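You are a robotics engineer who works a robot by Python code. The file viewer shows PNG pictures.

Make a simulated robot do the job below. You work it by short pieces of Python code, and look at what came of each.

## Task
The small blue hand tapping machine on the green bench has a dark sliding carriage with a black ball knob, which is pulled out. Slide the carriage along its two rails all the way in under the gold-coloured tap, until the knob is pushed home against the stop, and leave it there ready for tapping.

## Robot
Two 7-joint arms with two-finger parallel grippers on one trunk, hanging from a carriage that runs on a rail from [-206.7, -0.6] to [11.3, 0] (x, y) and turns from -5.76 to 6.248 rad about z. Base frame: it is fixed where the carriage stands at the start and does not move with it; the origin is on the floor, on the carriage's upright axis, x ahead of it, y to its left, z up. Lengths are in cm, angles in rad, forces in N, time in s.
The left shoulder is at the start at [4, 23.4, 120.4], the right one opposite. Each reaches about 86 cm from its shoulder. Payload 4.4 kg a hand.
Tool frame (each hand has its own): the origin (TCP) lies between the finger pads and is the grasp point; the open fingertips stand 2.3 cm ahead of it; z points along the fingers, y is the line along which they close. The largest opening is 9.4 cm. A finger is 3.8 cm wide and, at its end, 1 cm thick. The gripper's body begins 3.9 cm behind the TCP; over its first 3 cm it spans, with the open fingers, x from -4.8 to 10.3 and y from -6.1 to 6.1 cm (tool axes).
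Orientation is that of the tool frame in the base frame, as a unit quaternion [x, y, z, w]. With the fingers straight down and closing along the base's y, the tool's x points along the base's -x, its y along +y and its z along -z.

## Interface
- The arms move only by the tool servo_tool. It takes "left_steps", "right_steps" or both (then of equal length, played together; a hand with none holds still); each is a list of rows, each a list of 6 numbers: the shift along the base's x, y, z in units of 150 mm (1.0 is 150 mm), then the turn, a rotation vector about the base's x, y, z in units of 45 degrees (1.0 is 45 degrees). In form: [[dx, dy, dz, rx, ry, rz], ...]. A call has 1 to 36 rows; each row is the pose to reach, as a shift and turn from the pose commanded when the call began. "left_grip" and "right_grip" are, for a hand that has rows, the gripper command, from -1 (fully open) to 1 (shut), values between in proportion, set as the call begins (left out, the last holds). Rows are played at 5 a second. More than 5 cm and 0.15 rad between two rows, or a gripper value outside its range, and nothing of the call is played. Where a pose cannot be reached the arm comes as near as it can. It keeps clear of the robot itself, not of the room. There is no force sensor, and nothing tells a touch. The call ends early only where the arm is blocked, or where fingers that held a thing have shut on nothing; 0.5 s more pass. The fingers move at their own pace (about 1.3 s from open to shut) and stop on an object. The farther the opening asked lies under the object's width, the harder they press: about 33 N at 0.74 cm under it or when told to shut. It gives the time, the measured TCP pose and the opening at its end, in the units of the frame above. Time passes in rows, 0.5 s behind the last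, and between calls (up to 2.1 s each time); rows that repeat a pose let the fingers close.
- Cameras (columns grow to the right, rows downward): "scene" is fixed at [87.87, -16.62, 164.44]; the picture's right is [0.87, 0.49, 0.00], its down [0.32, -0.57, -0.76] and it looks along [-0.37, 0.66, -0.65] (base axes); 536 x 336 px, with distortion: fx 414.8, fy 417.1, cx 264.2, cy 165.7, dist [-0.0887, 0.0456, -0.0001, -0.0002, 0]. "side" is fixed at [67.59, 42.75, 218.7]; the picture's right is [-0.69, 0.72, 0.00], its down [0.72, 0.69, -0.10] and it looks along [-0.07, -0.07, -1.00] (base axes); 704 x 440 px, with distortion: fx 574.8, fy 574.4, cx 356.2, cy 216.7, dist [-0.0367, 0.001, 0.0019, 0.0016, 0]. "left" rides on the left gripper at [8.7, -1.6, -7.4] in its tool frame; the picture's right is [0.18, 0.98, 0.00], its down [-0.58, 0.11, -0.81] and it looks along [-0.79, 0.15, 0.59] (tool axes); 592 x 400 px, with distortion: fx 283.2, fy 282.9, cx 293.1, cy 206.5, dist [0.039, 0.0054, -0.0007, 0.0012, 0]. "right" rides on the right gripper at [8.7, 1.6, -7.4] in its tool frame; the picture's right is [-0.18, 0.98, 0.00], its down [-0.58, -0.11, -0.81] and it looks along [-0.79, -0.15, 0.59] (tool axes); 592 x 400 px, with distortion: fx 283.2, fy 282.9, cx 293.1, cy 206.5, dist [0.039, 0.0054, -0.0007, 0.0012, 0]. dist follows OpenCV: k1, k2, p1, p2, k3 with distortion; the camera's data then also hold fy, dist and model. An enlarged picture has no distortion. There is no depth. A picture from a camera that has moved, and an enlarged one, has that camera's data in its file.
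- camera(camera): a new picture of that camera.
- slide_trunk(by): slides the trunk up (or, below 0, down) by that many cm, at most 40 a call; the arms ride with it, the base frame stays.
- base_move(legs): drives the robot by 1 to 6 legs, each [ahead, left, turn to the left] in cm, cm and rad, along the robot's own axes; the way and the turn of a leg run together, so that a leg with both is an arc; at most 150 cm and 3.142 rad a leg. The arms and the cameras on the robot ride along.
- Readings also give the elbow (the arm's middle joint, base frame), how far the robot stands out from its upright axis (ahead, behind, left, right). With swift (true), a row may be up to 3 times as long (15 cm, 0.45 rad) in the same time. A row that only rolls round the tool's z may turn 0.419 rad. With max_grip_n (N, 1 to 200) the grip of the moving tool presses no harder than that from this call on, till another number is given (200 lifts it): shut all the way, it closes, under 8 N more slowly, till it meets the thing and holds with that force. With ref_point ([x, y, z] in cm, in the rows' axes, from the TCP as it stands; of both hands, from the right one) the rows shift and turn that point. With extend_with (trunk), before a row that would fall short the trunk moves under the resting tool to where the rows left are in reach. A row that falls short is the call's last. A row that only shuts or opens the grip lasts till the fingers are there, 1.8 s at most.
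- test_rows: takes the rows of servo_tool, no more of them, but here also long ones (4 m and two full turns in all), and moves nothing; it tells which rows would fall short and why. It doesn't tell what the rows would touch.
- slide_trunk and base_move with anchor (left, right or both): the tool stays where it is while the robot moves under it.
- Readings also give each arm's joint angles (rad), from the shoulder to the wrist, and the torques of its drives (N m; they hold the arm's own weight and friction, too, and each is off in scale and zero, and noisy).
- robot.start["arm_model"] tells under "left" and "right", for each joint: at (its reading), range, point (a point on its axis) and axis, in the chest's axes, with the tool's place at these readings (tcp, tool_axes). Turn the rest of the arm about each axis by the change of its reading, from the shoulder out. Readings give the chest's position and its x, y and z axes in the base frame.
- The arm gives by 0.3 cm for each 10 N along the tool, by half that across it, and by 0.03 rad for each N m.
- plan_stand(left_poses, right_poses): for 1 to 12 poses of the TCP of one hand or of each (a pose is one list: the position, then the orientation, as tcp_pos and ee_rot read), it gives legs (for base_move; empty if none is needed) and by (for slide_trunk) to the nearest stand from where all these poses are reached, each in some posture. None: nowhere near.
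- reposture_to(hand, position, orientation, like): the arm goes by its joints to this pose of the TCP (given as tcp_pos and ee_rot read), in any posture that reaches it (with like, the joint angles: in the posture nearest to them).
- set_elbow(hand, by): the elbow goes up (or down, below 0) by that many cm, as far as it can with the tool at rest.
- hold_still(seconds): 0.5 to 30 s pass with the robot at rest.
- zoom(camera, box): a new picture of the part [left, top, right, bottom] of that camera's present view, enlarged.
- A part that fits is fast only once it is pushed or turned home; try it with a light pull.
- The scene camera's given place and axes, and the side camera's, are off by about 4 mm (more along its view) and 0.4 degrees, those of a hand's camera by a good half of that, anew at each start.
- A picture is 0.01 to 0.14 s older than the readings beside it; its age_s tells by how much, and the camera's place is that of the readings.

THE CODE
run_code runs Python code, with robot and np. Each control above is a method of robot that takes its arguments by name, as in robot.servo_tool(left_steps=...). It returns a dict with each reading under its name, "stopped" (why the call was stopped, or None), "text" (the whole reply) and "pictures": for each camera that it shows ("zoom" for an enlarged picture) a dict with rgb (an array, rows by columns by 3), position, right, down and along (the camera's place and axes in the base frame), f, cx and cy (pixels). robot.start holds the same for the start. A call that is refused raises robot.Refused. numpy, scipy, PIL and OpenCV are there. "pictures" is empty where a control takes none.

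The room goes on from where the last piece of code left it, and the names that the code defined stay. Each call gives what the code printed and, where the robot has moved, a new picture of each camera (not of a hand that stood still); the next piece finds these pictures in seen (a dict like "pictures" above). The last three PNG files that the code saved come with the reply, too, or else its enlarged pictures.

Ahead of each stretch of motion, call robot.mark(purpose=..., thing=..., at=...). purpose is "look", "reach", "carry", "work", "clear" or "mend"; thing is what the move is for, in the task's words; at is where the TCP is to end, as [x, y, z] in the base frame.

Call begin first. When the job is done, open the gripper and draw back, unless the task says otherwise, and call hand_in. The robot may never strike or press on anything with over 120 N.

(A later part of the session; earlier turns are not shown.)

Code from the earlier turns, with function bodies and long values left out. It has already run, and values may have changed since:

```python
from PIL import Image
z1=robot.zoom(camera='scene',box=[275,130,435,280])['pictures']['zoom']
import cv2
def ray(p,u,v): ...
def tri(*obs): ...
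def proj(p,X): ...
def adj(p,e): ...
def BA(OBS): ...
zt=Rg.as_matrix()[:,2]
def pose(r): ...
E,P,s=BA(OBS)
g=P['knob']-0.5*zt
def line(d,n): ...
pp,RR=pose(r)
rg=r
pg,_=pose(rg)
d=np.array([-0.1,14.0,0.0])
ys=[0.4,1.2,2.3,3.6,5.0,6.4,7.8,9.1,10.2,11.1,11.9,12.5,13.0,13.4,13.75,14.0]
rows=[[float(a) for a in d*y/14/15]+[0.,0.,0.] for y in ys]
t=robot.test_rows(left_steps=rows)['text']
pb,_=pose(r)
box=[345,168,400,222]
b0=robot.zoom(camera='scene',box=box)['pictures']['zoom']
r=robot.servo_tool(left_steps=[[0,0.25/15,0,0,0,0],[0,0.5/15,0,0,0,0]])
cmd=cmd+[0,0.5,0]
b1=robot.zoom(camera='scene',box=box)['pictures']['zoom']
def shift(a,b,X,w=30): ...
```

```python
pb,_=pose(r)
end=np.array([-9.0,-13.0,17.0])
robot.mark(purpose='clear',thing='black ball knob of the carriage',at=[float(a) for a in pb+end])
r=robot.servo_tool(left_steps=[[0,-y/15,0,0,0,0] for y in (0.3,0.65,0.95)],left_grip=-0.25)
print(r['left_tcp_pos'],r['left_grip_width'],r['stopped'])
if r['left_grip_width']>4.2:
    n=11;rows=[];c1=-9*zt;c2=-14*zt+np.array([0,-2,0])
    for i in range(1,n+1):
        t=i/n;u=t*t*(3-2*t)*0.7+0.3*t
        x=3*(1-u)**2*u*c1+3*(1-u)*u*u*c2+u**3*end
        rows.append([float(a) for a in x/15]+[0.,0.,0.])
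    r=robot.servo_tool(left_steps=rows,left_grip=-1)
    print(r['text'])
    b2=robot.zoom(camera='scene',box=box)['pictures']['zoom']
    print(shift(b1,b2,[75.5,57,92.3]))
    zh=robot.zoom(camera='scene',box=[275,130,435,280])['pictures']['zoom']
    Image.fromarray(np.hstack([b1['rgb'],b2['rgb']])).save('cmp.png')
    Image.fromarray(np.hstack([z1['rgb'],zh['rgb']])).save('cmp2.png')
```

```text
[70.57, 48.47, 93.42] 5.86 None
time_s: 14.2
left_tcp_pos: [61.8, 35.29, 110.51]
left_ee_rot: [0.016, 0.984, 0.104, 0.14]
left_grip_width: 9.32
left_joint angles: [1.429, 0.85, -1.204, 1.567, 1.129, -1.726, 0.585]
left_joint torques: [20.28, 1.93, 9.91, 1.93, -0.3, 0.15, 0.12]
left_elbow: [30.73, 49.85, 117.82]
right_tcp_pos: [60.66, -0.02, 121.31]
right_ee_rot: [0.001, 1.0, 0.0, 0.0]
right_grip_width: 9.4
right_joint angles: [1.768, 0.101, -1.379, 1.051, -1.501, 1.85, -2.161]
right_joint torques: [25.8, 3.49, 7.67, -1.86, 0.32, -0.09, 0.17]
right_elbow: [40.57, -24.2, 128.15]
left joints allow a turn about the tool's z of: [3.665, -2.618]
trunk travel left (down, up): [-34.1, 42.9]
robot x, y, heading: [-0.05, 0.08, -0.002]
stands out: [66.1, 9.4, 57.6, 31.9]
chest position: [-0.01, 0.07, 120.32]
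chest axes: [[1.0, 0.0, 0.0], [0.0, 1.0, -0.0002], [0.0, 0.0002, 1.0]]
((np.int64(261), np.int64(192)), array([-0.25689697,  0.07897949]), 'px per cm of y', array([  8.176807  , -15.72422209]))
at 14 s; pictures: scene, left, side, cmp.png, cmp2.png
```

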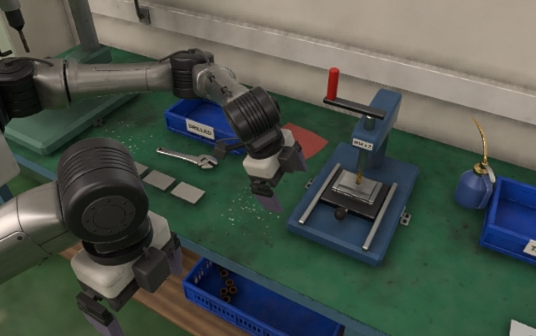

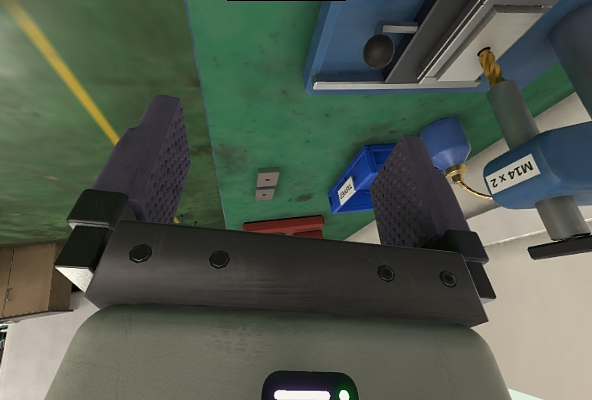

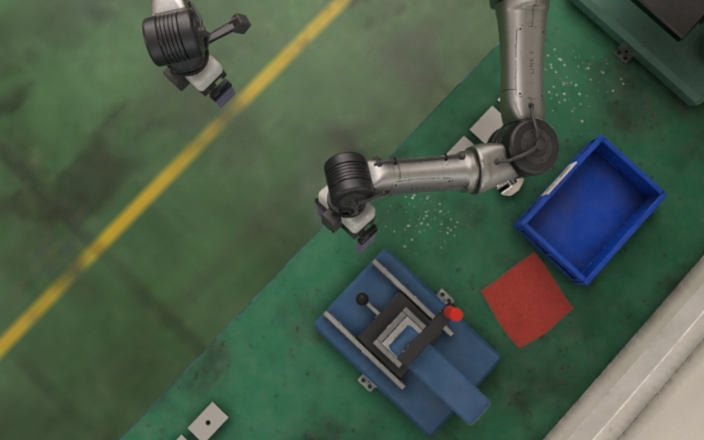

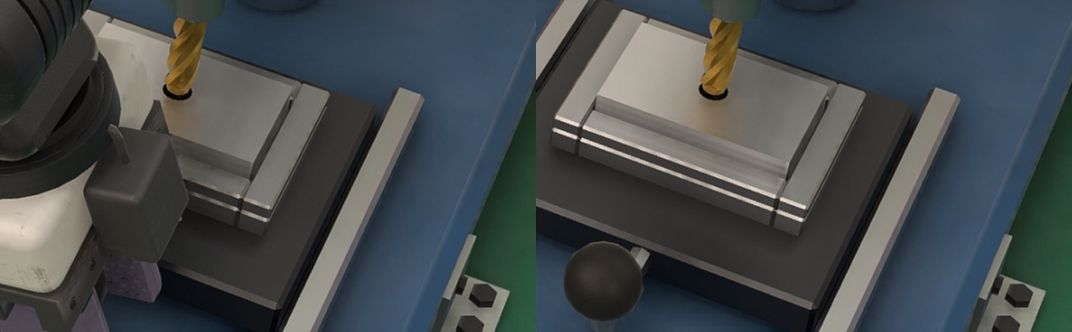

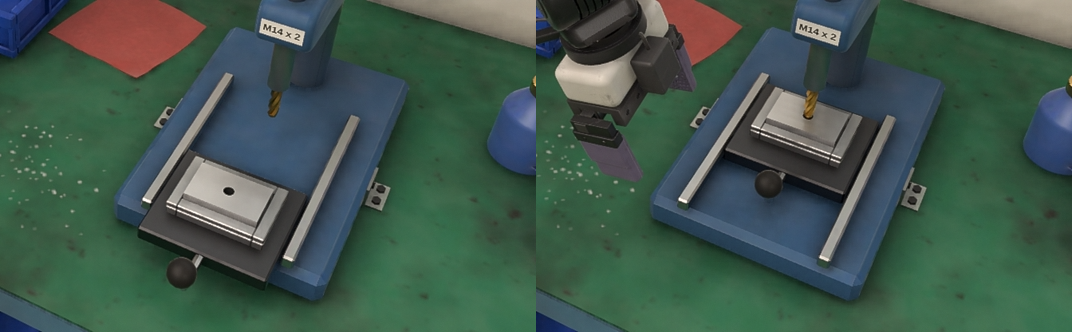

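Request:
hand_in()

```text
Handed in.
```

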